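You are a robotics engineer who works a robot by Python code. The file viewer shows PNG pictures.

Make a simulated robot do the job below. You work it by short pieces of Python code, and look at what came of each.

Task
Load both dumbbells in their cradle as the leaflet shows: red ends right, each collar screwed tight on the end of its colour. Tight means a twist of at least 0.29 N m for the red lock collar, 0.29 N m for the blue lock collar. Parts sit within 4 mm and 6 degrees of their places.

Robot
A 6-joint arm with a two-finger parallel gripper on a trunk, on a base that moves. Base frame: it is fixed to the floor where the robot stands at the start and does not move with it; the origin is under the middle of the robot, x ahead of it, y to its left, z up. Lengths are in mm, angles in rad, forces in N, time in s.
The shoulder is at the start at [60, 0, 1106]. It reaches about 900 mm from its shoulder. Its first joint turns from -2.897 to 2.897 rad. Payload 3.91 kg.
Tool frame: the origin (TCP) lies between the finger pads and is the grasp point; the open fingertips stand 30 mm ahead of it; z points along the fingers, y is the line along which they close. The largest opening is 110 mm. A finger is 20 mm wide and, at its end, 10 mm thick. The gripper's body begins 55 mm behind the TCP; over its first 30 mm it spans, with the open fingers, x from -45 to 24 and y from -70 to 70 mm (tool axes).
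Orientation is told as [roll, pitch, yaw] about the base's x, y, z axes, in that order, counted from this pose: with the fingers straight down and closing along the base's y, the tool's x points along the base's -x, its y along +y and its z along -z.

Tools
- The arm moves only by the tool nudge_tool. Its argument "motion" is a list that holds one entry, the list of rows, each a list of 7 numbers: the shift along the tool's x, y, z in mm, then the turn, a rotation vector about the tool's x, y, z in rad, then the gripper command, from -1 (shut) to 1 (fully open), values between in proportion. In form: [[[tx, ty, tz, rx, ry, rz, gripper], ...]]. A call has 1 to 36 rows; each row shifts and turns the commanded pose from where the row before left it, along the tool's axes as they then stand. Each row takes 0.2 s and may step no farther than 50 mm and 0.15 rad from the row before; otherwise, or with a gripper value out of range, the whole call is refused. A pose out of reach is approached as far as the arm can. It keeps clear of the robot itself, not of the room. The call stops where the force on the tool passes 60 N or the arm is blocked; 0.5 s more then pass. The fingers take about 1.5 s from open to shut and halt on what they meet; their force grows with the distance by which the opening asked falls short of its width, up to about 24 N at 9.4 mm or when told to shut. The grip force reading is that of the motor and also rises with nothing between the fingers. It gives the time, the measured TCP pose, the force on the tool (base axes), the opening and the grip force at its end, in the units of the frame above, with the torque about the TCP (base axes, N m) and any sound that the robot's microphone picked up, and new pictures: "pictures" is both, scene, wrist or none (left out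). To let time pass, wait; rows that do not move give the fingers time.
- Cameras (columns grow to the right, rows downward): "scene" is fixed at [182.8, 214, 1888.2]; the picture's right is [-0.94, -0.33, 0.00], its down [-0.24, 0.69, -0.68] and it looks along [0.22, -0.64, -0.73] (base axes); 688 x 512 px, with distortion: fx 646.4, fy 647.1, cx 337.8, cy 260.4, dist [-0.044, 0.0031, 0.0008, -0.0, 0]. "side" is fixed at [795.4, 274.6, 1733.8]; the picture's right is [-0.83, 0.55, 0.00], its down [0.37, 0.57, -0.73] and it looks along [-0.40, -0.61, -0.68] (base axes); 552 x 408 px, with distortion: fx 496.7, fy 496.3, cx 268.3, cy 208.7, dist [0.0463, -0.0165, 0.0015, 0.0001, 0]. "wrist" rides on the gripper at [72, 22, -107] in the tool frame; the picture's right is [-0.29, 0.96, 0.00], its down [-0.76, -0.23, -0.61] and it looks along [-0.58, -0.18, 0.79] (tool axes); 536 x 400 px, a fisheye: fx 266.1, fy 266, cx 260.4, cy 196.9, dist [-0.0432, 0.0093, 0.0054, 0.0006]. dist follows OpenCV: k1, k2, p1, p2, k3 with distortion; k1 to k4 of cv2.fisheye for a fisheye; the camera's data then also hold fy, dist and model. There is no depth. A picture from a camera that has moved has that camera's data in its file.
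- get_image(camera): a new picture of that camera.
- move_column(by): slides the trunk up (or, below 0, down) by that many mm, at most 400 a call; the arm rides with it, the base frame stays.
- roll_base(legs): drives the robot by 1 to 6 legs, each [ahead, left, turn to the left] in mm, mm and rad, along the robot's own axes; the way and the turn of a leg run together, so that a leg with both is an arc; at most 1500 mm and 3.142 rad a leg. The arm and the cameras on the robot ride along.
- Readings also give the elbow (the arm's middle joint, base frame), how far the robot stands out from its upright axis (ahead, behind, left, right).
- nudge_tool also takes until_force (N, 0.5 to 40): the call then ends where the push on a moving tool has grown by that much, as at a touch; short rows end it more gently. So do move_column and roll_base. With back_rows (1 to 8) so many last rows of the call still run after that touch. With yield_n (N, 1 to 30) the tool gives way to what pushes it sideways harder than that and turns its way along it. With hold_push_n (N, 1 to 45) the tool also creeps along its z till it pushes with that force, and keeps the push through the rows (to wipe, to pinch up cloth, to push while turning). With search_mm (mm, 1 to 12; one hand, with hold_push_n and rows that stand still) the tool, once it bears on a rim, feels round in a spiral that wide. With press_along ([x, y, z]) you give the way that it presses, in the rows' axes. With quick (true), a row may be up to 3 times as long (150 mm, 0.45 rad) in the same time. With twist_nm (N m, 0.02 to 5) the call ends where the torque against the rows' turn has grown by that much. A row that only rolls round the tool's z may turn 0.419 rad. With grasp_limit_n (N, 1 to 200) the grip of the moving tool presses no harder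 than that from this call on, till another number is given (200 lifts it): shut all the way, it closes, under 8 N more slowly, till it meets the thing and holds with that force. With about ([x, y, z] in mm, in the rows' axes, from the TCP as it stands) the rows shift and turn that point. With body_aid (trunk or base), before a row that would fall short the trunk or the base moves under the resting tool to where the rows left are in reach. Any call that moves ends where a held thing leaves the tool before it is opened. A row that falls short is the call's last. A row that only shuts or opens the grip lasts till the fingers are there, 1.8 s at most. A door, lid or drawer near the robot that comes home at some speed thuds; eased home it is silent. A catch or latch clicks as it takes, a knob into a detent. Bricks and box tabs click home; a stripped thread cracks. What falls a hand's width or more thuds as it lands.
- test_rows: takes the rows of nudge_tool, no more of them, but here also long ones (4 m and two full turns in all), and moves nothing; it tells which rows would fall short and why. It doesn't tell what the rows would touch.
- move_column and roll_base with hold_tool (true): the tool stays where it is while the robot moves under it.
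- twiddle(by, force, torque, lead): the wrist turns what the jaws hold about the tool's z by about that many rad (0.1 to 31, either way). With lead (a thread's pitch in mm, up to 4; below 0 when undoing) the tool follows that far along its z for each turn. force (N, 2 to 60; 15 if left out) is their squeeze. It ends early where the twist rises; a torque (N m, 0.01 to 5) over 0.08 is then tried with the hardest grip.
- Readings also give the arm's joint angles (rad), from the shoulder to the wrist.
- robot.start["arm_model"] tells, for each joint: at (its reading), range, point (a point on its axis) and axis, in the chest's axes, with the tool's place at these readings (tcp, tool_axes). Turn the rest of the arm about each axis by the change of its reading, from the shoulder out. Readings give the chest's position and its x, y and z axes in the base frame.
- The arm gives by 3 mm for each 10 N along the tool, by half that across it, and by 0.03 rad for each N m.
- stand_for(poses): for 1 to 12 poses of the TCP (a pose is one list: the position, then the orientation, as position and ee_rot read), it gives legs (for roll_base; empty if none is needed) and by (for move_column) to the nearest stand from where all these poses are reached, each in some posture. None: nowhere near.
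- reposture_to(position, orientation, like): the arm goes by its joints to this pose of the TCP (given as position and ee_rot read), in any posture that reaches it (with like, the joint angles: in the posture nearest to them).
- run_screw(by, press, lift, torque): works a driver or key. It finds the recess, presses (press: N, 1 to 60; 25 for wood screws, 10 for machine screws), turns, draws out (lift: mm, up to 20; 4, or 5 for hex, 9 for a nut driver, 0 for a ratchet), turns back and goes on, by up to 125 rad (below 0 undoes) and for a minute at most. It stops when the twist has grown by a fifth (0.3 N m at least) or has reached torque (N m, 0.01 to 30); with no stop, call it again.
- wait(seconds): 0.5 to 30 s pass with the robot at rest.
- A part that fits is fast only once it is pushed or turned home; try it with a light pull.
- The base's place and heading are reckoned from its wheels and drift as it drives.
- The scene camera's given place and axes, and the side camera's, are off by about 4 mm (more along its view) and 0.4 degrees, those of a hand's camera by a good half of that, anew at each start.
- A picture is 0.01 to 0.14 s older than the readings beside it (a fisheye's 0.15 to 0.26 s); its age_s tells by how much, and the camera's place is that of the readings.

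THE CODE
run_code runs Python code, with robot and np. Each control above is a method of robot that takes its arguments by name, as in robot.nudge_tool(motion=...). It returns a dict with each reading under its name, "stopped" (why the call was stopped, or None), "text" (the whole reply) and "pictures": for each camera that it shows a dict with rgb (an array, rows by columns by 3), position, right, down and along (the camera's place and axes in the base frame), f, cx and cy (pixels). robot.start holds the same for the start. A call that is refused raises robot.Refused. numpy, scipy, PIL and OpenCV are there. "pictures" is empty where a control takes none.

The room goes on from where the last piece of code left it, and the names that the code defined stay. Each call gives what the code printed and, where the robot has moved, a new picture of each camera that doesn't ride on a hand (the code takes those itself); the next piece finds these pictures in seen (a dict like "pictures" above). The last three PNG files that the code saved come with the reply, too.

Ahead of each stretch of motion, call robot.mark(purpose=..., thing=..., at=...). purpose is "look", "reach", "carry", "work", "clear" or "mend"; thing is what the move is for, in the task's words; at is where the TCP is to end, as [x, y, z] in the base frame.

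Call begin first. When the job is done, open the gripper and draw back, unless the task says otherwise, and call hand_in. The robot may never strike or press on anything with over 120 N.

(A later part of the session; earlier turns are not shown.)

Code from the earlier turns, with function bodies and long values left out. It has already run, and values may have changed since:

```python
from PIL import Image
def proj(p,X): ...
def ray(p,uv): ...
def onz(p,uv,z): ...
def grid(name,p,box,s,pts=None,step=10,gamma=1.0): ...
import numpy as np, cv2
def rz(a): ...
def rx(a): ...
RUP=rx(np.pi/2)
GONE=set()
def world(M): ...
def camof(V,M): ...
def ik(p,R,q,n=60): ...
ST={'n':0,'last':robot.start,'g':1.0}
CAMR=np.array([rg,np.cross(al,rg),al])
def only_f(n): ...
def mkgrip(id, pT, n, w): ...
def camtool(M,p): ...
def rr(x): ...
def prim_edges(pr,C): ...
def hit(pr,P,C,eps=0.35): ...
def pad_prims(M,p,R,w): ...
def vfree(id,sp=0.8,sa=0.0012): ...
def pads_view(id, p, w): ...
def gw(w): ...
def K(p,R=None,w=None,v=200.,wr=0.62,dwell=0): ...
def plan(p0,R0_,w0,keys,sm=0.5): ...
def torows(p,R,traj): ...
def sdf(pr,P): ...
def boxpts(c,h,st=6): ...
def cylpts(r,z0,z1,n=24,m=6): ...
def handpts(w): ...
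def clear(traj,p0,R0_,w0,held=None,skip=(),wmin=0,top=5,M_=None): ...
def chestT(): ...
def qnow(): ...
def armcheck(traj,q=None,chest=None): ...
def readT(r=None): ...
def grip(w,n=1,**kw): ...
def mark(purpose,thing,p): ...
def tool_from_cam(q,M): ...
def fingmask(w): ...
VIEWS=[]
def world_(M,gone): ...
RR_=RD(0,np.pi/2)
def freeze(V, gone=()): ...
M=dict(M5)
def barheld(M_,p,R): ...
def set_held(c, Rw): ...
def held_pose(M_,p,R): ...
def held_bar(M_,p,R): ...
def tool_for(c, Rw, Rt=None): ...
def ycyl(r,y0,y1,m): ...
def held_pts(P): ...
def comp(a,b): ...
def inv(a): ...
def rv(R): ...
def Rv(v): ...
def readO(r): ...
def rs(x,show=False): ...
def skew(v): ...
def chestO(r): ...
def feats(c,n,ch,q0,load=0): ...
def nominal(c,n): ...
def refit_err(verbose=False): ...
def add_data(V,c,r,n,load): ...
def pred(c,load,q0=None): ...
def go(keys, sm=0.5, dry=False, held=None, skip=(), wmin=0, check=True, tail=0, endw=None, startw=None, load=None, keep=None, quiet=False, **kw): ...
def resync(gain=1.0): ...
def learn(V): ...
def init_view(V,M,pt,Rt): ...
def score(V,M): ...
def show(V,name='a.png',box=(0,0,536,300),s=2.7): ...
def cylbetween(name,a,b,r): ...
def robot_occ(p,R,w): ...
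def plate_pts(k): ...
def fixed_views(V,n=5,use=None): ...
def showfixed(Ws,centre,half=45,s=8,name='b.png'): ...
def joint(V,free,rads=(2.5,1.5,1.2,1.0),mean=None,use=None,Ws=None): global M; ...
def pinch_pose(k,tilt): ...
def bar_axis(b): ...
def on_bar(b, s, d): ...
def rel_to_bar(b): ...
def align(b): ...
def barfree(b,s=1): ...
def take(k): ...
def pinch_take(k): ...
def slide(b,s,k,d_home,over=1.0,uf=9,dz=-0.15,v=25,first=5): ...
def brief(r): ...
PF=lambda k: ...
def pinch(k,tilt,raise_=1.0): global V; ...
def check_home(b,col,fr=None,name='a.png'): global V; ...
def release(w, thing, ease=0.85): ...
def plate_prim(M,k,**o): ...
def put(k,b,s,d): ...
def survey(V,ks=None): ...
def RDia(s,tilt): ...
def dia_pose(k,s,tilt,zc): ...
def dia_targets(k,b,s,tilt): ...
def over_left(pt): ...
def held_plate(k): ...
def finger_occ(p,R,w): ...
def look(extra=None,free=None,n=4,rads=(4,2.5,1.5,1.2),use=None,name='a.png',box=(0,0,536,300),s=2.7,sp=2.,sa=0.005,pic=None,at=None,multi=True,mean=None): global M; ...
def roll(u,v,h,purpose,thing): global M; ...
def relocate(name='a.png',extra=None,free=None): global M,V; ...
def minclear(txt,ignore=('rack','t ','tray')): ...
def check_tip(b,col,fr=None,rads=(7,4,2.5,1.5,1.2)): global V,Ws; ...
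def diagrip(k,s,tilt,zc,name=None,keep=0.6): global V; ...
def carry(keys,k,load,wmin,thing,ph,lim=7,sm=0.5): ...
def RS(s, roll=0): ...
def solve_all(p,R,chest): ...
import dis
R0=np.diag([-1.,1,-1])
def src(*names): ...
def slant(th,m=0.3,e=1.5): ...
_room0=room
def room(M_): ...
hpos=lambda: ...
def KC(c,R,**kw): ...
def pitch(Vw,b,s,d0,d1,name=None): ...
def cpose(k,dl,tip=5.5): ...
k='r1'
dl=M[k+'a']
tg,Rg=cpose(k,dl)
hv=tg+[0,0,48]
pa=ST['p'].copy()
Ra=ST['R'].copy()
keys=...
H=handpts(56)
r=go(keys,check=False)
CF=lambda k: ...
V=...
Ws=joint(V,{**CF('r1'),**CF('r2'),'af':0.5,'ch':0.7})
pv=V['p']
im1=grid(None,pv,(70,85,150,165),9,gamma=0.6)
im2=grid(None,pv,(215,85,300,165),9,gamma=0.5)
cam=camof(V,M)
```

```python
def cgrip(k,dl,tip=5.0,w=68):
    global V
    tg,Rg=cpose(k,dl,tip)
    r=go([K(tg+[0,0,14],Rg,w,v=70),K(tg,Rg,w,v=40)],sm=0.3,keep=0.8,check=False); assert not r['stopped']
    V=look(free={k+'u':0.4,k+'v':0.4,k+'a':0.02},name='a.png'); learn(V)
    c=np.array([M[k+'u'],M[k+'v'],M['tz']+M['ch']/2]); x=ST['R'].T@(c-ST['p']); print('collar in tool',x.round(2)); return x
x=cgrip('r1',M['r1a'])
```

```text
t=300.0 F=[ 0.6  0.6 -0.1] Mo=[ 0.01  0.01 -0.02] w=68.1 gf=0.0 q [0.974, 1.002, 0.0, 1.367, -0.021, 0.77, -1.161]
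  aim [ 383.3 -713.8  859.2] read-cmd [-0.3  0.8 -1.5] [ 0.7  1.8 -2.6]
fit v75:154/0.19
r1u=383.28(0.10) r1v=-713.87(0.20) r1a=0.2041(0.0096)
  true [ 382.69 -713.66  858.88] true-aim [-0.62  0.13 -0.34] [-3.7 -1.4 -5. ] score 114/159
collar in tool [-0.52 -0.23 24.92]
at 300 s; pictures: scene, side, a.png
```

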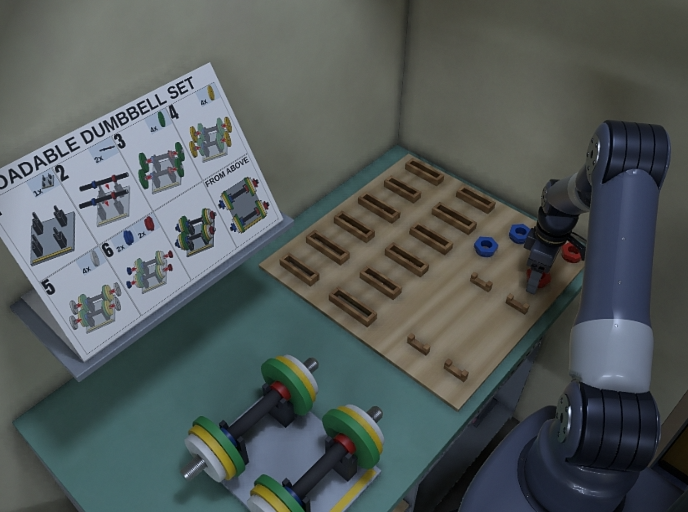

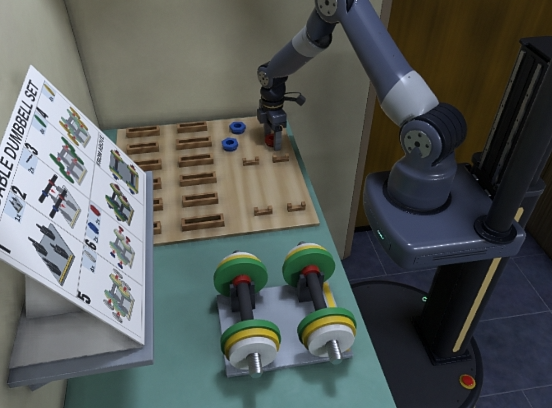

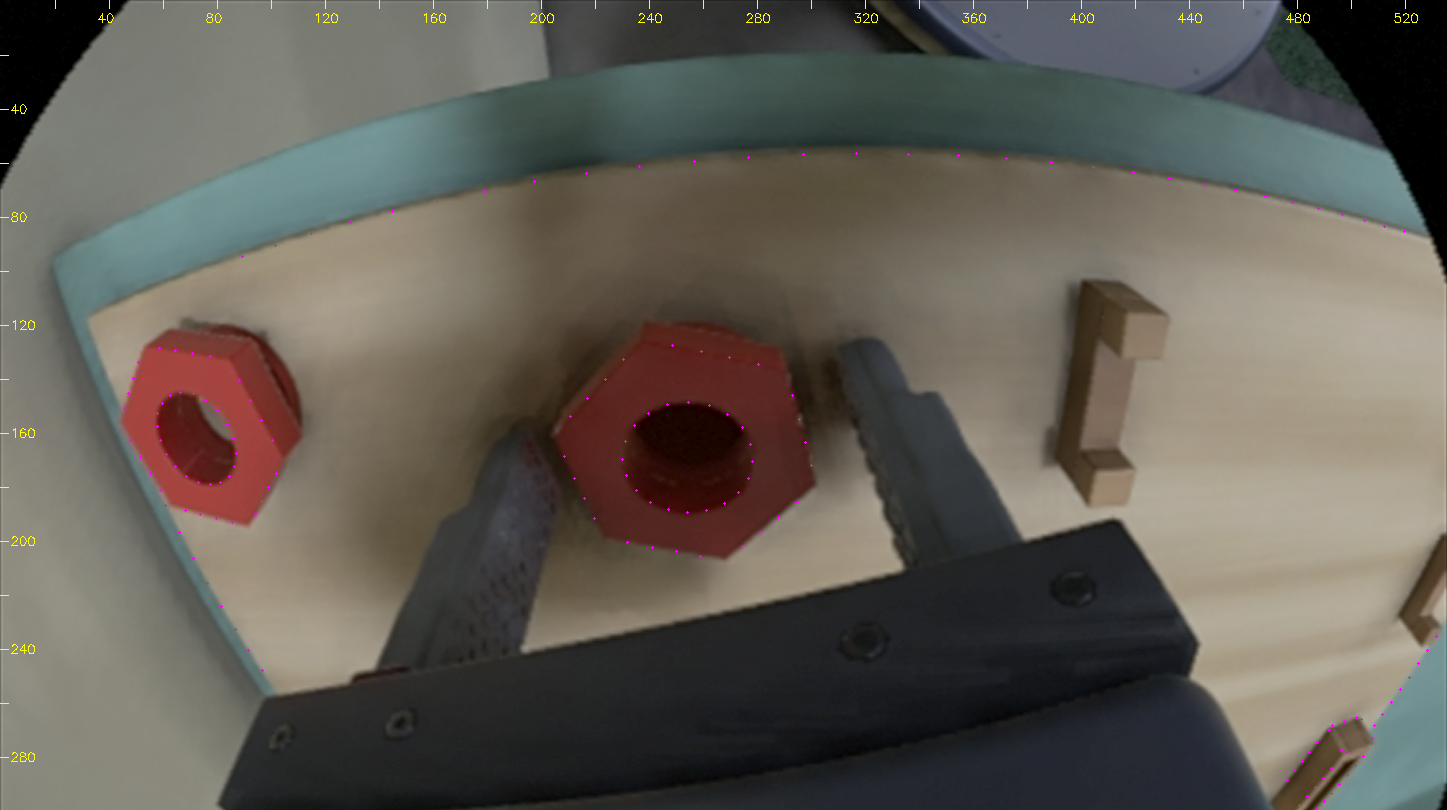

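```python
r=grip(0)
V=look(free={'r1u':0.4,'r1v':0.6,'r1a':0.02},name=None,multi=False)
set_held((M['r1u'],M['r1v'],M['tz']+M['ch']/2),rz(M['r1a'])@RUP); GONE.add('r1')
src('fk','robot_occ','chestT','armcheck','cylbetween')
dis.dis(robot_occ)
print([ (v_['id'],'fixed' in v_) for v_ in VIEWS[-22:]])
print(VIEWS[69]['read'] if not isinstance(VIEWS[69]['read'],dict) else VIEWS[69]['read'].keys())
```

```text
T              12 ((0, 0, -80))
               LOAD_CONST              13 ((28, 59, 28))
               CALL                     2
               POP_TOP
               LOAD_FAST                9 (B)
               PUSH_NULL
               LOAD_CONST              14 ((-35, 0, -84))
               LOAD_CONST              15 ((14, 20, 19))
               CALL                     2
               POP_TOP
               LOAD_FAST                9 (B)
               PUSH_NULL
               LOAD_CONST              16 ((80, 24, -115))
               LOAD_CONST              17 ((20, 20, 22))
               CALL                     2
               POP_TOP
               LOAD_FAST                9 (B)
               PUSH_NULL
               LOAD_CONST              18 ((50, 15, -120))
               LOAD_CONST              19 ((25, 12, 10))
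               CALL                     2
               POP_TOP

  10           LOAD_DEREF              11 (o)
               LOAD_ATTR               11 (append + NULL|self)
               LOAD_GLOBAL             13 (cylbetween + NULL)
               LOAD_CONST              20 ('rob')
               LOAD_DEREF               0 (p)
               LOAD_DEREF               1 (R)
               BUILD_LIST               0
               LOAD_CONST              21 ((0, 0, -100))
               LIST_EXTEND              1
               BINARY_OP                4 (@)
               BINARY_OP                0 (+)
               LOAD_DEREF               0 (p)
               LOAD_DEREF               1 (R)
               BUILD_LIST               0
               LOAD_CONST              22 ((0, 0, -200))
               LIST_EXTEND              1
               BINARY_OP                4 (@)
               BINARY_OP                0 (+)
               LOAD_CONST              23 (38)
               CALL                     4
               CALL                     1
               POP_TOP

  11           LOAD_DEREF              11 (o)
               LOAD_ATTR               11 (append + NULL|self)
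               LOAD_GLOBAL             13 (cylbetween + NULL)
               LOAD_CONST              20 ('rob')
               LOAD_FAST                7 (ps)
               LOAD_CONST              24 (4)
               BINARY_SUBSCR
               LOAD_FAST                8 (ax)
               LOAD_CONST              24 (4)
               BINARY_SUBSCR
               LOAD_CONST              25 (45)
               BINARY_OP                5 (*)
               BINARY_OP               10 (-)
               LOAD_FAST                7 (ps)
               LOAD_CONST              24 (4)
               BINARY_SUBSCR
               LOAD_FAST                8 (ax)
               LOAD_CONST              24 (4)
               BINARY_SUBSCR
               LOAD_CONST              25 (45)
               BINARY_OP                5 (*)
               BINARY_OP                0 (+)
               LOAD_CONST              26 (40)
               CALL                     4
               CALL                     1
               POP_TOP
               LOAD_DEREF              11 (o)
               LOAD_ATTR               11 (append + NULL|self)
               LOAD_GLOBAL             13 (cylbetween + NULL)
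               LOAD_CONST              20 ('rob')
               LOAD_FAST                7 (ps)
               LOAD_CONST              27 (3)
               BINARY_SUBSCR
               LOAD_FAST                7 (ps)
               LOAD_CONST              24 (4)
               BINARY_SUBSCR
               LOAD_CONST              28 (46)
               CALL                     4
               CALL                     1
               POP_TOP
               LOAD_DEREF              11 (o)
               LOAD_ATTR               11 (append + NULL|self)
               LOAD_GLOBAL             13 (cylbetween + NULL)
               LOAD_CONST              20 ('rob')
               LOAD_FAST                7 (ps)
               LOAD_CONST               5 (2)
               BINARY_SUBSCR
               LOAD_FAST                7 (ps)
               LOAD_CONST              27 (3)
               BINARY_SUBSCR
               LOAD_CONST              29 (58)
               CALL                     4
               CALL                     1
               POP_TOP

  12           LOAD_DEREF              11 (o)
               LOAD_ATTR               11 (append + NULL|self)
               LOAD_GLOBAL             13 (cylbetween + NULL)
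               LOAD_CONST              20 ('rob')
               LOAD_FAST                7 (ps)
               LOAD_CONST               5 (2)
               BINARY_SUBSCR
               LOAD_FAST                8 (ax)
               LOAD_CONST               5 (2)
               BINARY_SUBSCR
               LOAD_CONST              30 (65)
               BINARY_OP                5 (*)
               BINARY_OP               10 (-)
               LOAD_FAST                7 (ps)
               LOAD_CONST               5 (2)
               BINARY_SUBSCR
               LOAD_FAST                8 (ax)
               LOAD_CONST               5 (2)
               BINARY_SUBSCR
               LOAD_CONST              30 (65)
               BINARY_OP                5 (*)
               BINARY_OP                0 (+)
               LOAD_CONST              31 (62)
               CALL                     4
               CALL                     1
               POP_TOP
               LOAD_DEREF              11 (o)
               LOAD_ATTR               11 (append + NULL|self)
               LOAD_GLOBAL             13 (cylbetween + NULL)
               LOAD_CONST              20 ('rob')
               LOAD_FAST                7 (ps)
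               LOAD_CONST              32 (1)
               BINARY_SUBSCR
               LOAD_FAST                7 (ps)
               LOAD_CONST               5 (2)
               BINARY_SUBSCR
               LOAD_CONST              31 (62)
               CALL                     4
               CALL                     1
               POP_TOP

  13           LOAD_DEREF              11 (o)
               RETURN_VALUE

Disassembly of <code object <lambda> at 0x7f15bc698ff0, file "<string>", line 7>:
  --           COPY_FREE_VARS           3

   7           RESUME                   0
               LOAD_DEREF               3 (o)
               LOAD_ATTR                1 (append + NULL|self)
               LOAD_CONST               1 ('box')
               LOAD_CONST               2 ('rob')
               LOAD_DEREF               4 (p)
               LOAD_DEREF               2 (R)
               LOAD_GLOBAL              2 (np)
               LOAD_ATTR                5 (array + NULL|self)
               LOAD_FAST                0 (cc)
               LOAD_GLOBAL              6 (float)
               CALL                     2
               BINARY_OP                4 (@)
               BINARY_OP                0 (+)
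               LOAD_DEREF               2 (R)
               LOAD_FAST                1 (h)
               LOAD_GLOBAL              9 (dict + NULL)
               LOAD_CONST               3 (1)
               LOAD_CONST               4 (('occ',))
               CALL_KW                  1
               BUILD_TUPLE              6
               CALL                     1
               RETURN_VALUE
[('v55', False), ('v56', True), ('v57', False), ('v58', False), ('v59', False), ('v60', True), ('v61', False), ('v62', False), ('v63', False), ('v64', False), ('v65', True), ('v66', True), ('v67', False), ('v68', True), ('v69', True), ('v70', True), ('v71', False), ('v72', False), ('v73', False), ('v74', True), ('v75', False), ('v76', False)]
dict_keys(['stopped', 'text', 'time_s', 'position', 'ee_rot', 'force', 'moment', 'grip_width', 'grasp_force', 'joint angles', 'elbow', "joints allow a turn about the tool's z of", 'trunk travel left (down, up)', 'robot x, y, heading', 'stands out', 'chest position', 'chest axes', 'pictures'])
at 301 s; pictures: scene, side
```

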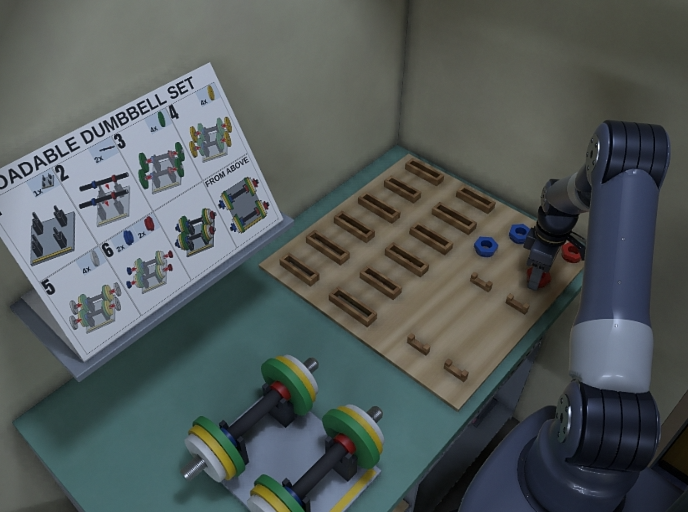

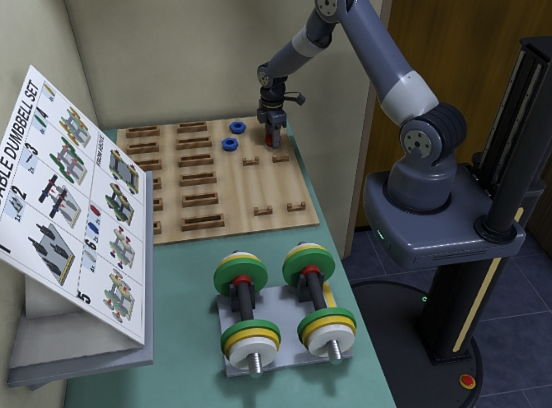

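```python
def wrist_pts(p,R,q6,r=36,h=38,n=40):
    a=np.array([np.sin(q6),np.cos(q6),0]); e1=np.array([0,0,1.]); e2=np.cross(a,e1); t=np.linspace(0,2*np.pi,n,endpoint=False)
    ring=r*(np.outer(np.cos(t),e1)+np.outer(np.sin(t),e2))+[0,0,-205]
    return np.vstack([ring+h*a,ring-h*a])@R.T+p
ims=[]
for i,j in ((69,1),(69,0),(60,0),(70,1),(60,1),(66,0)):
    Vw=VIEWS[i]; W=Vw['fixed'][j]; cam=camof(W,M); p_,R_=Vw['true'][:2]; q6=Vw['read']['joint angles'][6]
    uv=proj(cam,wrist_pts(p_,R_,q6)); c=proj(cam,[p_+R_@[0,0,-205]])[0].round().astype(int)
    ims.append(grid(None,W['p'],(c[0]-48,c[1]-48,c[0]+48,c[1]+48),5,pts=uv,gamma=0.6))
Image.fromarray(np.vstack([np.hstack(ims[:3]),np.hstack(ims[3:])])).save('a.png')
```

```text
at 301 s; pictures: a.png
```

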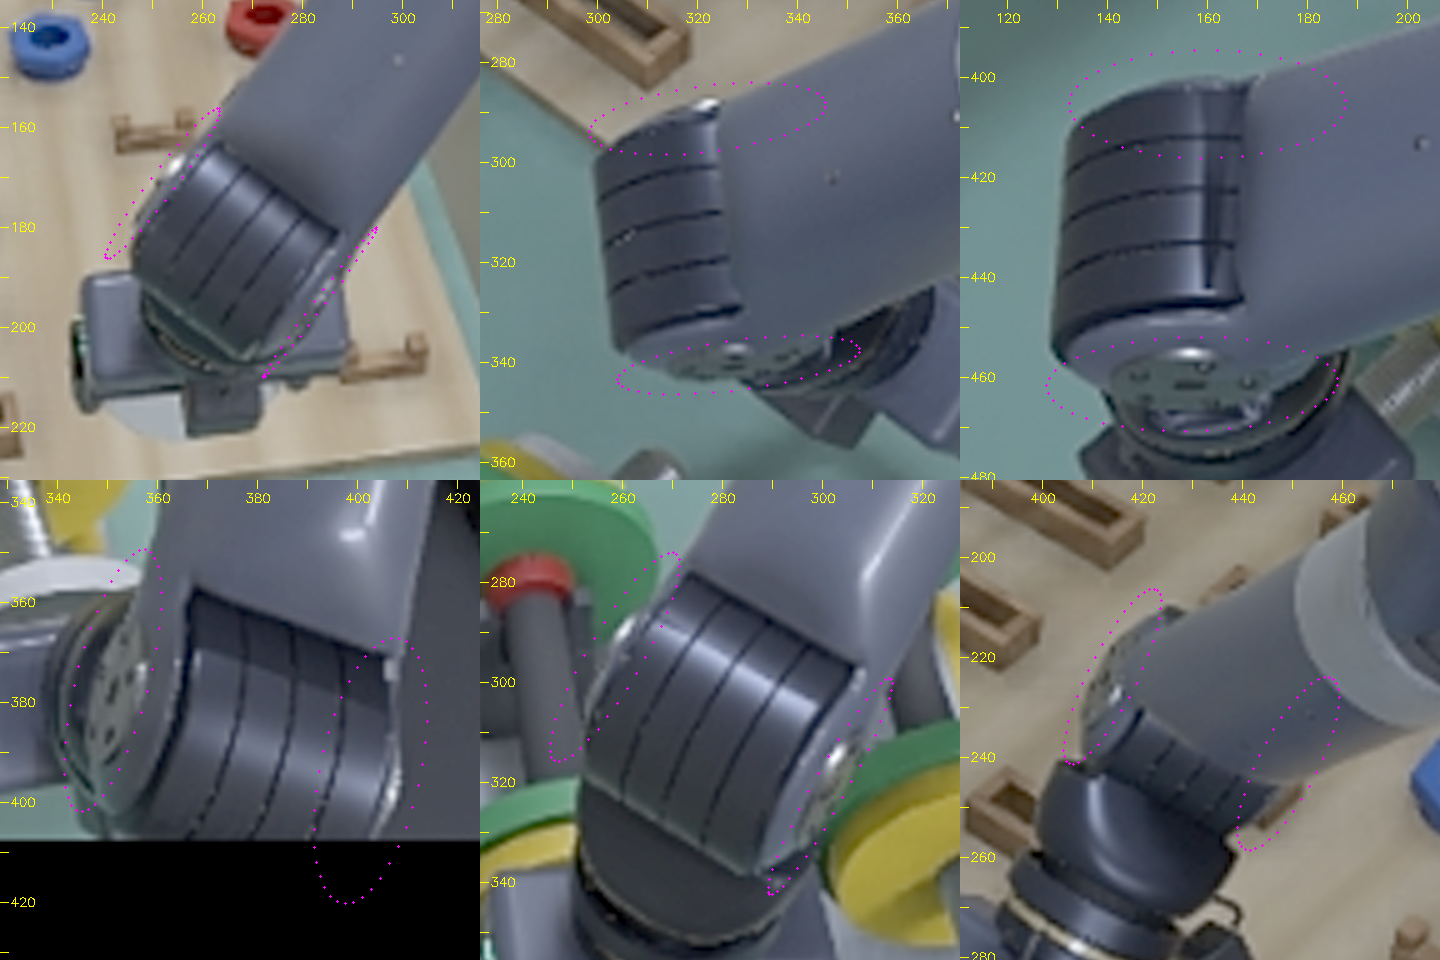

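```python
def tri2(obs):
    A=np.zeros((3,3)); b_=np.zeros(3); L=[]
    for i,uv in obs:
        cam=camof(VIEWS[i],M); d=ray(cam,[np.array(uv)/2.7-0.5+0.5/2.7])[0]; P=np.eye(3)-np.outer(d,d); A+=P; b_+=P@cam['position']; L.append((P,cam['position']))
    x=np.linalg.solve(A,b_); return x.round(1),[round(float(np.linalg.norm(P@(x-c))),1) for P,c in L]
c66=[(812,82),(877,68),(879,124),(818,136),(1036,58),(1108,50),(1098,98),(1046,102)]
c68=[(873,259),(965,241),(951,300),(877,315),(1190,212),(1255,198),(1230,246),(1167,255)]
c69=[(676,165),(702,159),(709,185),(682,192),(775,141),(802,132),(808,160),(782,167)]
for a,b_,c in zip(c66,c68,c69): print(tri2([(66,a),(68,b_),(69,c)]))
cam=camof(VIEWS[69],M); print(onz(cam,np.array([(908,112),(938,104),(944,132),(914,139),(1000,98),(1026,92),(1033,118),(1006,124)])/2.7,846).round(1))
```

```text
(array([ 491. , -400.3,  845.4]), [1.1, 1.7, 0.6])
(array([ 481.2, -399.8,  845. ]), [1.1, 1.6, 0.5])
(array([ 481.5, -387.9,  845.7]), [1.2, 1.7, 0.5])
(array([ 491.2, -388.3,  845.8]), [1.0, 1.1, 0.1])
(array([ 453.8, -398.6,  845.5]), [0.8, 0.1, 0.7])
(array([ 442.5, -399.7,  845.5]), [0.6, 0.7, 0.2])
(array([ 442.5, -388.4,  845.9]), [1.2, 0.7, 1.7])
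(array([ 452.6, -387.9,  845.6]), [1.3, 0.2, 1.3])
[[ 401.5 -398.3  846. ]
 [ 389.  -399.6  846. ]
 [ 391.3 -387.1  846. ]
 [ 403.5 -386.4  846. ]
 [ 363.5 -398.2  846. ]
 [ 351.6 -399.5  846. ]
 [ 353.8 -387.5  846. ]
 [ 365.9 -386.5  846. ]]
at 301 s; pictures: none, as the robot has not moved
```

```python
def room(M_):
    o=_room0(M_)
    for u_ in (377.5,467):
        for v_ in (-393.5,-618): o.append(('box','supp',np.array([u_,v_,835.]),np.eye(3),(25.5,6.5,10.8),{}))
    return o
def RSb(b,s,roll): return bar_axis(b)[1]@RS(s,roll)
def obst(): return [o for o in world(M)+room(M)]
def mind(P,obs):
    res={}
    for o in obs:
        d=float(np.min(sdf(o,P))) if sdf.__code__.co_varnames[0]!='P' else float(np.min(sdf(P,o)))
        res[o[1]]=min(res.get(o[1],1e9),d)
    return ' '.join('%s %.1f'%(a,c) for a,c in sorted(res.items(),key=lambda x:x[1])[:3])
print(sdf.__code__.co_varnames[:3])
obs=obst(); ch=chestT()
def bx(c,h):
    g=np.array(np.meshgrid(*[np.linspace(-1,1,5)]*3)).reshape(3,-1).T; return g*h+c
CAMP=np.vstack([bx((80,24,-115),(20,20,22)),bx((50,15,-120),(25,12,10))]); BODP=np.vstack([bx((0,0,-80),(28,59,28)),bx((-35,0,-84),(14,20,19))])
for b in ('B2','B1'):
    for d in (193,147):
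        p_=on_bar(b,-1,d); R_=RSb(b,-1,0); q=[q for q in solve_all(p_,R_,ch) if q[4]>0][0]
        print(b,d,q.round(2),'drum',mind(np.vstack([wrist_pts(p_,R_,q[5],35,h_) for h_ in (0,17,33)]),obs))
    for ro in (-150,-135,-120,-90,-60,0,60,90,105,120,135):
        R_=RSb(b,-1,np.radians(ro)); p_=on_bar(b,-1,193)
        print('   roll',ro,'cam',mind(CAMP@R_.T+p_,obs),'| body',mind(BODP@R_.T+p_,obs))
```

```text
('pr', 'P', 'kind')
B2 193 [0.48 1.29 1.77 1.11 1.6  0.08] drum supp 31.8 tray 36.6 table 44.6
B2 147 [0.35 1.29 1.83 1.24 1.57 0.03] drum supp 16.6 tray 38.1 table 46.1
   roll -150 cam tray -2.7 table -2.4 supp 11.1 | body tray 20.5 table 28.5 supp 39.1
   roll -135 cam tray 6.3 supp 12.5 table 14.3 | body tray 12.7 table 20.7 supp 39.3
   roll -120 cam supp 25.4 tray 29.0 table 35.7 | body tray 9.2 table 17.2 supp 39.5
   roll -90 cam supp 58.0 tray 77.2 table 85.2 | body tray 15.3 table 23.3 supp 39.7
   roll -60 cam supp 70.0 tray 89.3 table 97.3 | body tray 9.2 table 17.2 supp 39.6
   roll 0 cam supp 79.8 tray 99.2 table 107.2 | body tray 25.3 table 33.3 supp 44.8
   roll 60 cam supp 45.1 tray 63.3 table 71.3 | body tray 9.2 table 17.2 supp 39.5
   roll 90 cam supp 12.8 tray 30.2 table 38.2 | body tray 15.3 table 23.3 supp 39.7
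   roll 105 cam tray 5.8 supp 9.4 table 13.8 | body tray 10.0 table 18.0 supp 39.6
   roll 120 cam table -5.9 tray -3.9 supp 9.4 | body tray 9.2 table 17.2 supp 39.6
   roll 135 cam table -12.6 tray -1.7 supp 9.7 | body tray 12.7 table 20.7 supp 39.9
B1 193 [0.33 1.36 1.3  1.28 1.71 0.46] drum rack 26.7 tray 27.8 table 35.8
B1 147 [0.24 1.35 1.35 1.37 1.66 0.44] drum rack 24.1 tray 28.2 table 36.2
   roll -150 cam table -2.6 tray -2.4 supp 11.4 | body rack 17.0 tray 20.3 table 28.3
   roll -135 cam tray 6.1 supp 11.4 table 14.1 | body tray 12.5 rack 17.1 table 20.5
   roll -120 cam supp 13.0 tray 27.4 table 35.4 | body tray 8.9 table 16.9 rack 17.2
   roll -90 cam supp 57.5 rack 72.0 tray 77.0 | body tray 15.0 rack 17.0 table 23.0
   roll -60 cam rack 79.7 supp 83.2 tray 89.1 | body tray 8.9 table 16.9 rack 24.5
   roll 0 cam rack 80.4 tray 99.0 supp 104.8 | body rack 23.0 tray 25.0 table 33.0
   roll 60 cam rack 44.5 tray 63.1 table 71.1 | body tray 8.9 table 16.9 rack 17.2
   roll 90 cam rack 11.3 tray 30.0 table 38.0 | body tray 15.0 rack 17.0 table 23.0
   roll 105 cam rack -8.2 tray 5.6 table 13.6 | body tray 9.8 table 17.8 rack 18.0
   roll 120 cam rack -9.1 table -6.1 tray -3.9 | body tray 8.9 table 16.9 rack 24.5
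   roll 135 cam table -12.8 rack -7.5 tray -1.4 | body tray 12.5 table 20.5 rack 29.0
at 301 s; pictures: none, as the robot has not moved
```

```python
def held_collar(M_,p,R):
    c,Rw=held_pose(M_,p,R); y=Rw[:,1]
    return [('hex','held',c+y*(M_['ch']-M_['chh'])/2,Rw,(M_['af'],M_['chh']/2,M_['crh']),{}),('cyl','heldb',c-y*M_['chh']/2,Rw,(M_['af']/2-1,(M_['ch']-M_['chh'])/2,M_['crh']),dict(occ=1))]
tt=np.linspace(0,2*np.pi,24,endpoint=False)
COLP=np.vstack([np.c_[r_*np.cos(tt),y_+0*tt,r_*np.sin(tt)] for r_ in (14,27.3) for y_ in (-9.75,0,9.75)])
def ctarget(b,s,d,roll):
    Rt=RSb(b,s,roll); a=(Rt@ST['hR']@rz(M['hha'])@rx(M['hhb']))[:,1]; y=bar_axis(b)[1][:,1]; a=a*np.sign(a@y); Rt=Rv(np.cross(a,y))@Rt
    return tool_for(on_bar(b,s,d),None,Rt)
def drumcheck(tr):
    ch=chestT(); q=qnow(); obs=obst(); P=[]; C=[]
    for t in tr:
        q,e=ik(ch[1].T@(t[0]-ch[0]),ch[1].T@t[1],q); P+= [wrist_pts(t[0],t[1],q[5],35,h_,20) for h_ in (0,33)]; C.append(np.vstack([CAMP,BODP])@t[1].T+t[0])
    return 'drum '+mind(np.vstack(P),obs)+' | hand '+mind(np.vstack(C),obs)
print(hpos(),ST['last']['grip_width'],ST['w'])
b='B2'; s=-1; RO0=np.radians(-110); DT=M['bL']+M['ch']/2
pt,Rt=ctarget(b,s,DT+7,RO0); pa=ST['p'].copy(); Ra=ST['R'].copy(); dR_=rv(Rt@Ra.T); print(pt,dR_)
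keys=[K(pa+[0,4,40],v=90),K((394,-610,952),Rv(0.33*dR_)@Ra,v=190),K((408,-385,940),Rv(0.88*dR_)@Ra,v=200),K(pt+[0,-40,6],Rt,v=170),K(pt+[0,-18,0],v=90),K(pt,v=45)]
go(keys,sm=0.6,dry=True,held=held_pts(COLP),wmin=47,load=1)
print(drumcheck(plan(ST['p'],ST['R'],ST['w'],keys,0.6)))
```

```text
[-0.32440111 -0.43699867 24.62413794] 46.3 0
[ 407.61241764 -239.62806347  899.16295994] [ 1.56918245 -0.1225882   0.10122445]
23 rows; body/supp 1.5@18 fing/tray 7.6@0 held/B2t 8.4@22 held/B2e 11.1@22 body/tray 14.1@20 fing/table 15.6@0 fing/B2t 17.9@22
   ikerr 0.0 qmin [ 0.48  0.87  1.36 -0.02  0.78 -1.84] qmax [ 0.99  1.28  1.78  1.11  1.64 -1.18] maxstep 0.12 arm:{'tray': 31, 'table': 39, 'supp': 25}
   every row is in reach
drum supp 33.1 tray 37.9 table 45.9 | hand supp 1.7 tray 10.2 table 18.1
at 301 s; pictures: scene, side
```

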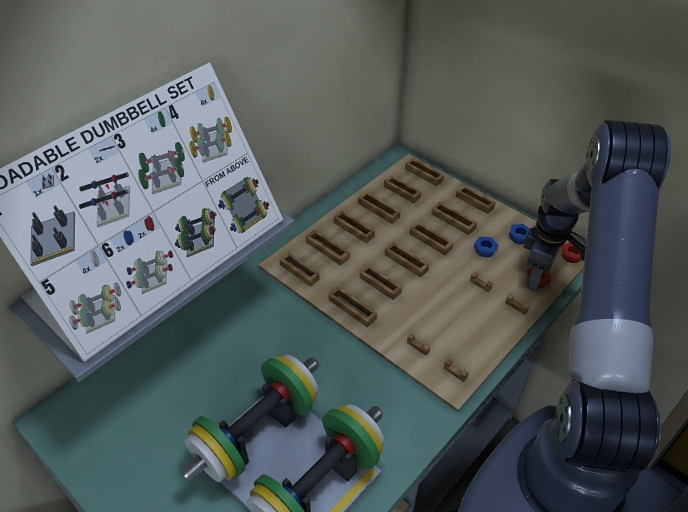

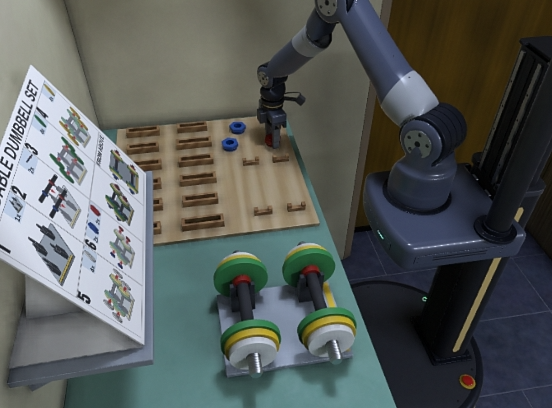

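```python
M['B2a']=-0.008; M['B2u']=410.9
pt,Rt=ctarget(b,s,DT+8,RO0); dR_=rv(Rt@Ra.T)
keys=[K(pa+[0,4,40],v=90),K((394,-610,955),Rv(0.33*dR_)@Ra,v=190),K((408,-400,960),Rv(0.85*dR_)@Ra,v=200),K(pt+[0,-32,42],Rt,v=170),K(pt+[0,-9,5],v=90),K(pt,v=35)]
go(keys,sm=0.6,dry=True,held=held_pts(COLP),wmin=47,load=1)
txt=drumcheck(plan(ST['p'],ST['R'],ST['w'],keys,0.6)); print(txt)
assert float(txt.split('hand')[1].split()[1])>9
mark('carry','first red lock collar',pt)
r=go(keys,sm=0.6,check=False,load=1); assert not r['stopped']
HC={'hx':0.3,'hy':0.3,'hz':0.3,'hha':0.005,'hhb':0.005,'hhcb':0.01}
def ccheck(b,fr=HC,fixed=True,name='a.png'):
    global V,Ws
    V=look(extra=held_collar,free={**fr,**barfree(b)},sp=3,rads=(7,4,2.5,1.5,1.2),name=None); d=rel_to_bar(b)
    if fixed:
        Ws=joint(V,{**fr,**barfree(b)}); d=rel_to_bar(b); showfixed(Ws,held_pose(M,ST['p'],ST['R'])[0])
    if name: show(V,name,(0,0,536,400),2.4)
    return d
ccheck(b); learn(V)
```

```text
24 rows; fing/tray 7.5@0 held/B2t 9.2@23 held/B2e 12.1@23 body/tray 14.1@23 fing/table 15.5@0 body/supp 15.7@23 fing/B2t 18.6@23
   ikerr 0.0 qmin [ 0.48  0.87  1.36 -0.02  0.78 -1.83] qmax [ 0.99  1.28  1.78  1.11  1.66 -1.18] maxstep 0.12 arm:{'tray': 31, 'table': 39, 'supp': 26}
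   every row is in reach
drum supp 33.9 tray 37.9 table 45.9 | hand tray 10.2 table 18.1 supp 21.7
t=306.9 F=[ 0.5  0.4 -1.9] Mo=[-0.04 -0.01  0.03] w=46.3 gf=23.9 q [0.468, 1.276, 0.0, 1.768, 1.11, 1.593, -1.822]
  aim [ 408.9 -240.6  899.2] read-cmd [ 1.1 -0.6 -0.6] [-4.5 -5.7  0.1]
Traceback (most recent call last):
  File "code125", line 17, in <module>
    ccheck(b); learn(V)
    ~~~~~~^^^
  File "code125", line 12, in ccheck
    V=look(extra=held_collar,free={**fr,**barfree(b)},sp=3,rads=(7,4,2.5,1.5,1.2),name=None); d=rel_to_bar(b)
ValueError: matmul: Input operand 1 has a mismatch in its core dimension 0, with gufunc signature (n?,k),(k,m?)->(n?,m?) (size 250 is different from 3)
at 307 s; pictures: scene, side
```

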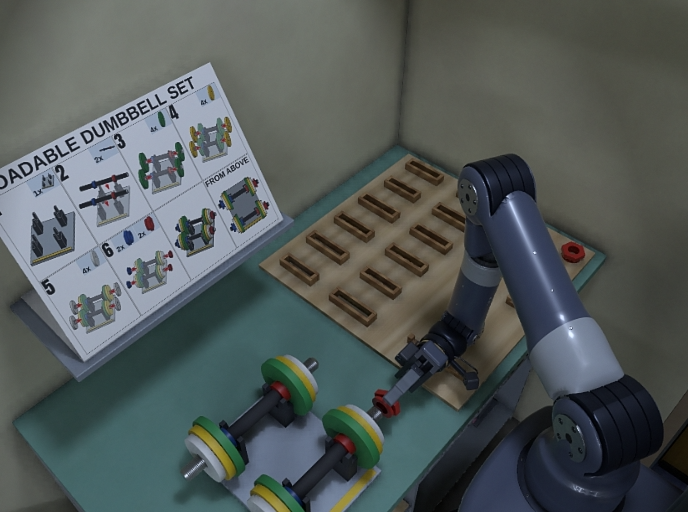

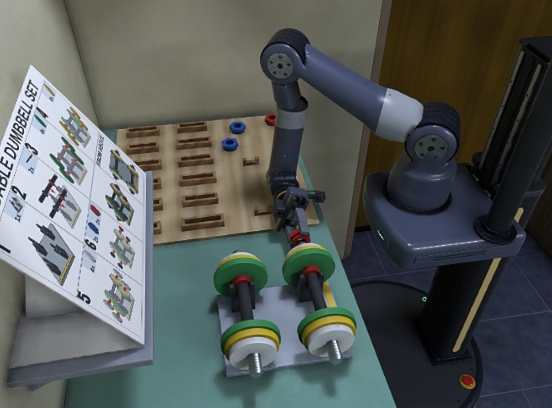

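```python
import types
def gl(code):
    o=set(i.argval for i in dis.get_instructions(code) if i.opname=='LOAD_GLOBAL')
    for c in code.co_consts:
        if isinstance(c,types.CodeType): o|=gl(c)
    return o
USED={}
for n,f in list(globals().items()):
    if isinstance(f,types.FunctionType) and f.__globals__ is globals():
        for g_ in gl(f.__code__):
            if g_ in globals() and not isinstance(globals()[g_],(types.FunctionType,types.ModuleType,type)): USED.setdefault(g_,[]).append(n)
for g_,fs in USED.items(): print(g_,type(globals()[g_]).__name__,getattr(globals()[g_],'shape',''),fs[:6])
for n in USED['CAMP']:
    if n!='drumcheck': print(n); dis.dis(globals()[n])
```

```text
UP ndarray (3, 3) ['collar_prim']
GONE set  ['world', 'look', 'take', 'put', 'diagrip']
R0 ndarray (3, 3) ['eeR', 'RD', 'eul', 'pinch_take', 'cpose']
_EC dict  ['edges_c']
AX ndarray (6, 3) ['fk']
RT0 ndarray (3, 3) ['fk']
TCP0 ndarray (3,) ['fk']
Q0 ndarray (6,) ['fk', 'ikT']
PT ndarray (6, 3) ['fk']
RNG ndarray (6, 2) ['ik']
obs list  ['rr']
ST dict  ['rd', 'leg_to', 'chestT', 'qnow', 'readT', 'go']
TH float64 () ['leg_to']
M dict  ['leg_to', 'vfree', 'clear', 'chestT', 'armcheck', 'readT']
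CAMR ndarray (3, 3) ['toolof', 'camtool', 'pads_view']
CAMP ndarray (250, 3) ['toolof', 'camtool', 'pads_view', 'drumcheck']
BM ndarray (400, 536) ['pads_view', 'fingmask']
I3 ndarray (3, 3) ['pads_view', 'look', 'held_pts', 'feats', 'take', '_room0']
_BODYP ndarray (810, 3) ['handpts']
JI list  ['qnow', 'add_data']
BM2 ndarray (400, 536) ['look']
VIEWS list  ['look', 'tri2']
reads list  ['rs']
c0 ndarray (3,) ['rs']
rel list  ['rs']
NST int  ['feats']
SIG ndarray (6,) ['refit_err']
DATA list  ['refit_err', 'add_data']
SMASK ndarray (408, 552) ['fixed_views']
V dict  ['pinch', 'check_tip', 'diagrip', 'relocate', 'cgrip', 'ccheck']
HP dict  ['check_tip', 'check_home']
Ws list  ['check_tip', 'ccheck']
RL ndarray (3, 3) ['RDia']
RR_ ndarray (3, 3) ['RDia', 'slant']
DH dict  ['dia_targets']
tW float64 () ['slant']
BODP ndarray (250, 3) ['drumcheck']
toolof
  6           RESUME                   0

  7           LOAD_GLOBAL              1 (Rc + NULL)
              LOAD_FAST                0 (pT)
              CALL                     1
              LOAD_ATTR                2 (T)
              LOAD_GLOBAL              4 (CAMR)
              BINARY_OP                4 (@)
              STORE_FAST_LOAD_FAST    16 (R, pT)
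              LOAD_CONST               1 ('position')
              BINARY_SUBSCR
              LOAD_FAST                1 (R)
              LOAD_GLOBAL              6 (CAMP)
              BINARY_OP                4 (@)
              BINARY_OP               10 (-)
              LOAD_FAST                1 (R)
              BUILD_TUPLE              2
              RETURN_VALUE
camtool
   2           RESUME                   0

   3           LOAD_GLOBAL              0 (np)
               LOAD_ATTR                3 (array + NULL|self)
               LOAD_GLOBAL              5 (range + NULL)
               LOAD_CONST               1 (6)
               CALL                     1
               GET_ITER
               LOAD_FAST_AND_CLEAR      2 (i)
               SWAP                     2
       L1:     BUILD_LIST               0
               SWAP                     2
               GET_ITER
       L2:     FOR_ITER                10 (to L3)
               STORE_FAST_LOAD_FAST    32 (i, M)
               LOAD_CONST               2 ('H%d')
               LOAD_FAST                2 (i)
               BINARY_OP                6 (%)
               BINARY_SUBSCR
               LIST_APPEND              2
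               JUMP_BACKWARD           12 (to L2)
       L3:     END_FOR
               POP_TOP
       L4:     SWAP                     2
               STORE_FAST               2 (i)
               CALL                     1
               STORE_FAST               3 (d)
               LOAD_GLOBAL              7 (dict + NULL)
               LOAD_FAST                1 (p)
               CALL                     1
               STORE_FAST               4 (q)

   4           LOAD_GLOBAL              8 (CAMP)
               LOAD_FAST                3 (d)
               LOAD_CONST               0 (None)
               LOAD_CONST               3 (3)
               BINARY_SLICE
               LOAD_GLOBAL             10 (CAMR)
               BINARY_OP                4 (@)
               BINARY_OP                0 (+)
               LOAD_FAST                4 (q)
               LOAD_CONST               4 ('position')
               STORE_SUBSCR
               LOAD_GLOBAL             12 (Rot)
               LOAD_ATTR               15 (from_rotvec + NULL|self)
               LOAD_FAST                3 (d)
               LOAD_CONST               3 (3)
               LOAD_CONST               0 (None)
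               BINARY_SLICE
               CALL                     1
               LOAD_ATTR               17 (as_matrix + NULL|self)
               CALL                     0
               LOAD_ATTR               18 (T)
               LOAD_GLOBAL             10 (CAMR)
               BINARY_OP                4 (@)
               STORE_FAST               5 (Rm)

   5           LOAD_FAST                5 (Rm)
               UNPACK_SEQUENCE          3
               LOAD_FAST                4 (q)
               LOAD_CONST               5 ('right')
               STORE_SUBSCR
               LOAD_FAST                4 (q)
               LOAD_CONST               6 ('down')
               STORE_SUBSCR
               LOAD_FAST                4 (q)
               LOAD_CONST               7 ('along')
               STORE_SUBSCR
               LOAD_FAST                4 (q)
               RETURN_VALUE

  --   L5:     SWAP                     2
               POP_TOP

   3           SWAP                     2
               STORE_FAST               2 (i)
               RERAISE                  0
ExceptionTable:
  L1 to L4 -> L5 [4]
pads_view
  --           MAKE_CELL                2 (w)

  11           RESUME                   0

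  12           LOAD_GLOBAL              1 (mkview + NULL)
               LOAD_FAST                0 (id)
               LOAD_CONST               1 ('wrist')
               LOAD_FAST                1 (p)
               LOAD_CONST               0 (None)
               LOAD_GLOBAL              2 (BM)
               LOAD_CONST               2 (2)
               LOAD_CONST               3 (('mask', 'w'))
               CALL_KW                  6
               STORE_FAST               3 (V)
               LOAD_GLOBAL              5 (dict + NULL)
               LOAD_FAST                3 (V)
               LOAD_CONST               4 ('p')
               BINARY_SUBSCR
               LOAD_GLOBAL              6 (CAMP)
               LOAD_ATTR                9 (copy + NULL|self)
               CALL                     0
               LOAD_CONST               5 (('position',))
               CALL_KW                  2
               LOAD_FAST                3 (V)
               LOAD_CONST               4 ('p')
               STORE_SUBSCR
               LOAD_GLOBAL             10 (CAMR)
               LOAD_ATTR                9 (copy + NULL|self)
               CALL                     0
               LOAD_FAST                3 (V)
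               LOAD_CONST               6 ('Rm')
               STORE_SUBSCR
               LOAD_CONST               7 (0)
               LOAD_FAST                3 (V)
               LOAD_CONST               8 ('stand')
               STORE_SUBSCR

  13           LOAD_FAST                2 (w)
               BUILD_TUPLE              1
               LOAD_CONST               9 (<code object <lambda> at 0x7f15bc6632d0, file "code20", line 13>)
               MAKE_FUNCTION
               SET_FUNCTION_ATTRIBUTE   8 (closure)
               LOAD_FAST                3 (V)
               LOAD_CONST              10 ('prims')
               STORE_SUBSCR
               LOAD_FAST                3 (V)
               RETURN_VALUE

Disassembly of <code object <lambda> at 0x7f15bc6632d0, file "code20", line 13>:
  --           COPY_FREE_VARS           1

  13           RESUME                   0
               LOAD_GLOBAL              1 (pad_prims + NULL)
               LOAD_FAST                0 (M)
               LOAD_GLOBAL              2 (np)
               LOAD_ATTR                5 (zeros + NULL|self)
               LOAD_CONST               1 (3)
               CALL                     1
               LOAD_GLOBAL              6 (I3)
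               LOAD_DEREF               1 (w)
               CALL                     4
               RETURN_VALUE
at 307 s; pictures: none, as the robot has not moved
```

```python
CAMBOX=CAMP.copy()
def drumcheck(tr):
    ch_=chestT(); q=qnow(); ob=obst(); P=[]; C=[]
    for t in tr:
        q,e=ik(ch_[1].T@(t[0]-ch_[0]),ch_[1].T@t[1],q); P+= [wrist_pts(t[0],t[1],q[5],35,h_,20) for h_ in (0,33)]; C.append(np.vstack([CAMBOX,BODP])@t[1].T+t[0])
    return 'drum '+mind(np.vstack(P),ob)+' | hand '+mind(np.vstack(C),ob)
dH=np.array([M['H%d'%i] for i in range(6)])
est=[]
for i in (72,73,75,76):
    Vw=VIEWS[i]; p_,R_=Vw['true'][:2]; e=R_.T@(camof(Vw,M)['position']-p_)-dH[:3]@CAMR; est.append(e); print(e)
CAMP=np.mean(est,0); print(len(VIEWS))
ccheck(b); learn(V)
```

```text
[  72.   22. -107.]
[  72.   22. -107.]
[  72.   22. -107.]
[  72.   22. -107.]
78
fit v78:329/0.33
hx=-0.30(0.13) hy=-0.58(0.09) hz=24.74(0.21) hha=-0.0017(0.0040) hhb=-0.0013(0.0044) hhcb=0.0033(0.0068) B2u=411.49(0.14) B2v=-47.63(0.23) B2z=898.67(0.14) B2a=-0.0120(0.0018) B2b=0.0026(0.0009)
  true [ 410.27 -238.61  898.32] true-aim [ 1.37  2.03 -0.84] [-4.6 -5.6 -0.8] score 186/345
  held rel. to bar: du 1.47 along -166.24 dz -0.54; axis lean u -0.0044 z -0.0067
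fit v78:320/0.36 v78scene:1426/0.15 v78side:1531/0.19
hx=-0.29(0.13) hy=-0.58(0.09) hz=24.69(0.20) hha=-0.0024(0.0040) hhb=-0.0023(0.0044) hhcb=0.0051(0.0068) B2u=410.96(0.04) B2v=-47.28(0.06) B2z=898.88(0.09) B2a=-0.0051(0.0005) B2b=0.0020(0.0005)
  true [ 410.59 -238.64  898.39] shift [ 0.32 -0.03  0.07]
  held rel. to bar: du 1.09 along -166.67 dz -0.73; axis lean u -0.0005 z -0.0050
at 307 s; pictures: b.png, a.png
```

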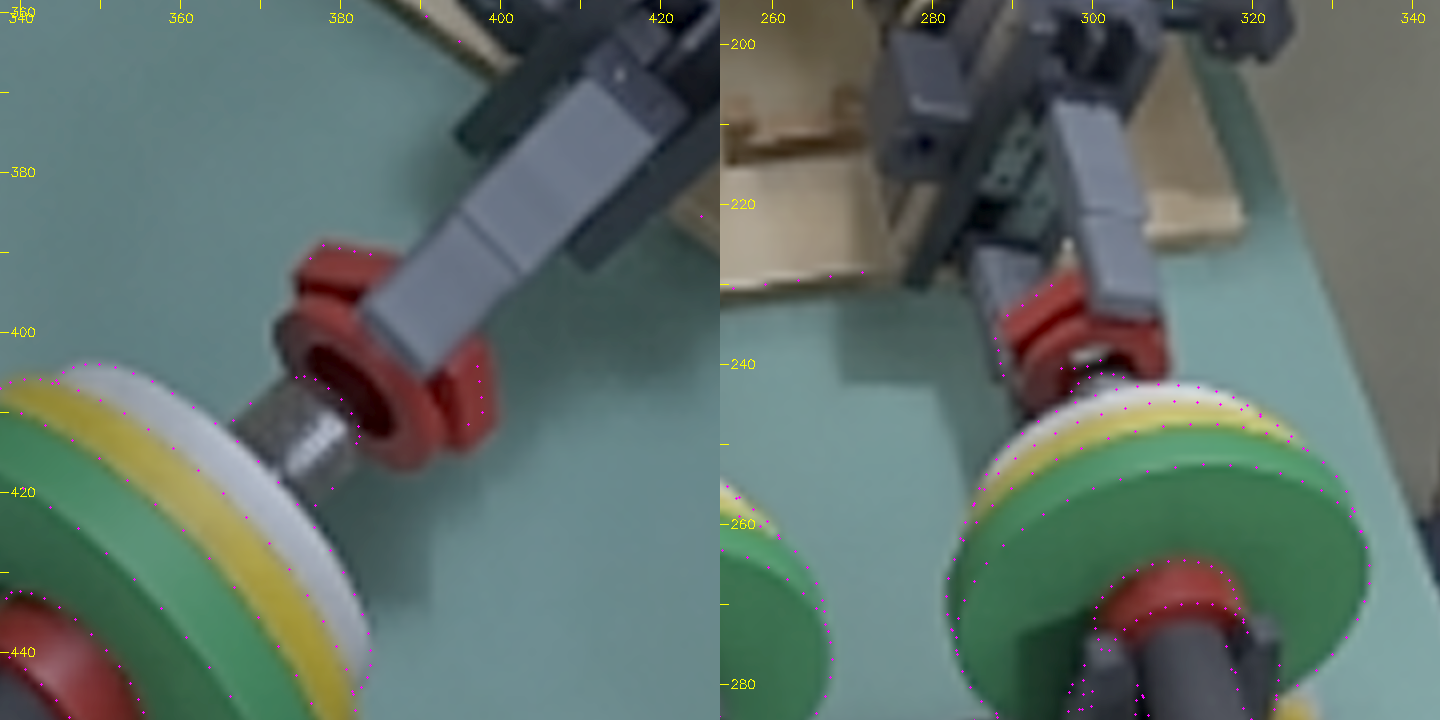

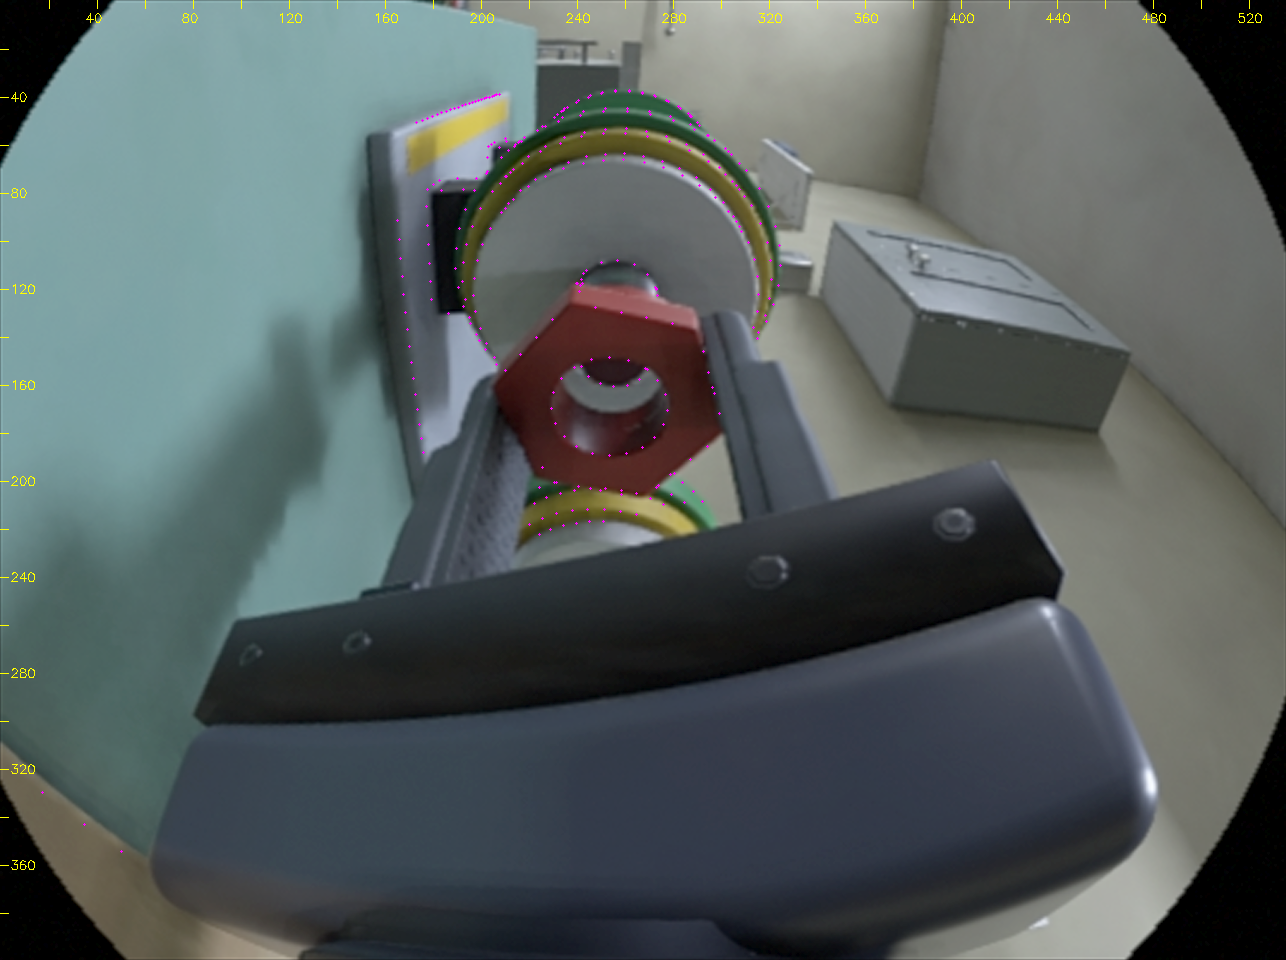

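```python
def cfeed(b,s,d_end,uf=6,first=4,v=18):
    Rt=align(b); d=abs(rel_to_bar(b)[1])
    p1,_=tool_for(on_bar(b,s,d-first),None,Rt); p2,_=tool_for(on_bar(b,s,d_end),None,Rt)
    return go([K(p1,Rt,v=15),K(p2,v=v)],sm=0.2,check=False,until_force=uf,keep=1)
r=cfeed(b,s,121.0)
print(r['text'])
d=ccheck(b,{'hx':0.1,'hy':0.1,'hz':0.2})
```

```text
held rel. to bar: du 1.09 along -166.67 dz -0.73; axis lean u -0.0005 z -0.0050
t=308.6 F=[ 4.7 -0.1 -2.6] Mo=[-0.07  0.03 -0.1 ] w=46.3 gf=23.5 q [0.442, 1.279, 0.0, 1.787, 1.145, 1.59, -1.845]
  >> stopped in row 6: the force on the tool changed by as much as was asked; the commanded pose now lies on the row's line, as far along as the tool got
  aim [ 409.8 -227.8  899.1] read-cmd [ 0.9  0.  -2.5] [ 0.2 -6.7 -9.1]
time_s: 308.6
position: [294.0, -361.8, 904.8]
ee_rot: [1.566, -0.348, -0.408]
force: [4.3, -2.0, -2.6]
moment: [-0.05, 0.05, -0.1]
grip_width: 46.3
grasp_force: 23.5
joint angles: [0.442, 1.279, 0.0, 1.787, 1.145, 1.59, -1.845]
elbow: [224.6, -548.9, 1239.4]
joints allow a turn about the tool's z of: [4.712, -1.047]
trunk travel left (down, up): [-545.0, 45.0]
robot x, y, heading: [-59.6, -270.9, -0.396]
stands out: [435.0, 298.0, 296.0, 298.0]
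chest position: [-70.1, -278.6, 1108.6]
chest axes: [[0.9234, -0.3838, 0.0068], [0.3838, 0.9234, 0.0081], [-0.0094, -0.0048, 0.9999]]
stopped in row 6: the force on the tool changed by as much as was asked; the commanded pose now lies on the row's line, as far along as the tool got
fit v79:309/0.37
hx=-0.31(0.07) hy=-0.55(0.06) hz=24.73(0.14) B2u=411.38(0.15) B2v=-47.25(0.24) B2z=898.82(0.15) B2a=-0.0090(0.0018) B2b=0.0022(0.0009)
  true [ 409.93 -227.93  898.4 ] true-aim [ 0.11 -0.1  -0.7 ] [ 1.9 -3.4 -8. ] score 168/325
  held rel. to bar: du 0.80 along -155.96 dz -0.43; axis lean u 0.0042 z 0.0022
fit v79:308/0.36 v79scene:1414/0.15 v79side:1521/0.19
hx=-0.32(0.07) hy=-0.54(0.06) hz=24.70(0.13) B2u=410.90(0.04) B2v=-47.21(0.06) B2z=899.06(0.09) B2a=-0.0054(0.0005) B2b=0.0018(0.0006)
  true [ 409.78 -228.08  898.35] shift [-0.15 -0.15 -0.05]
  held rel. to bar: du 0.56 along -156.18 dz -0.68; axis lean u 0.0074 z 0.0064
at 309 s; pictures: scene, side, b.png, a.png
```

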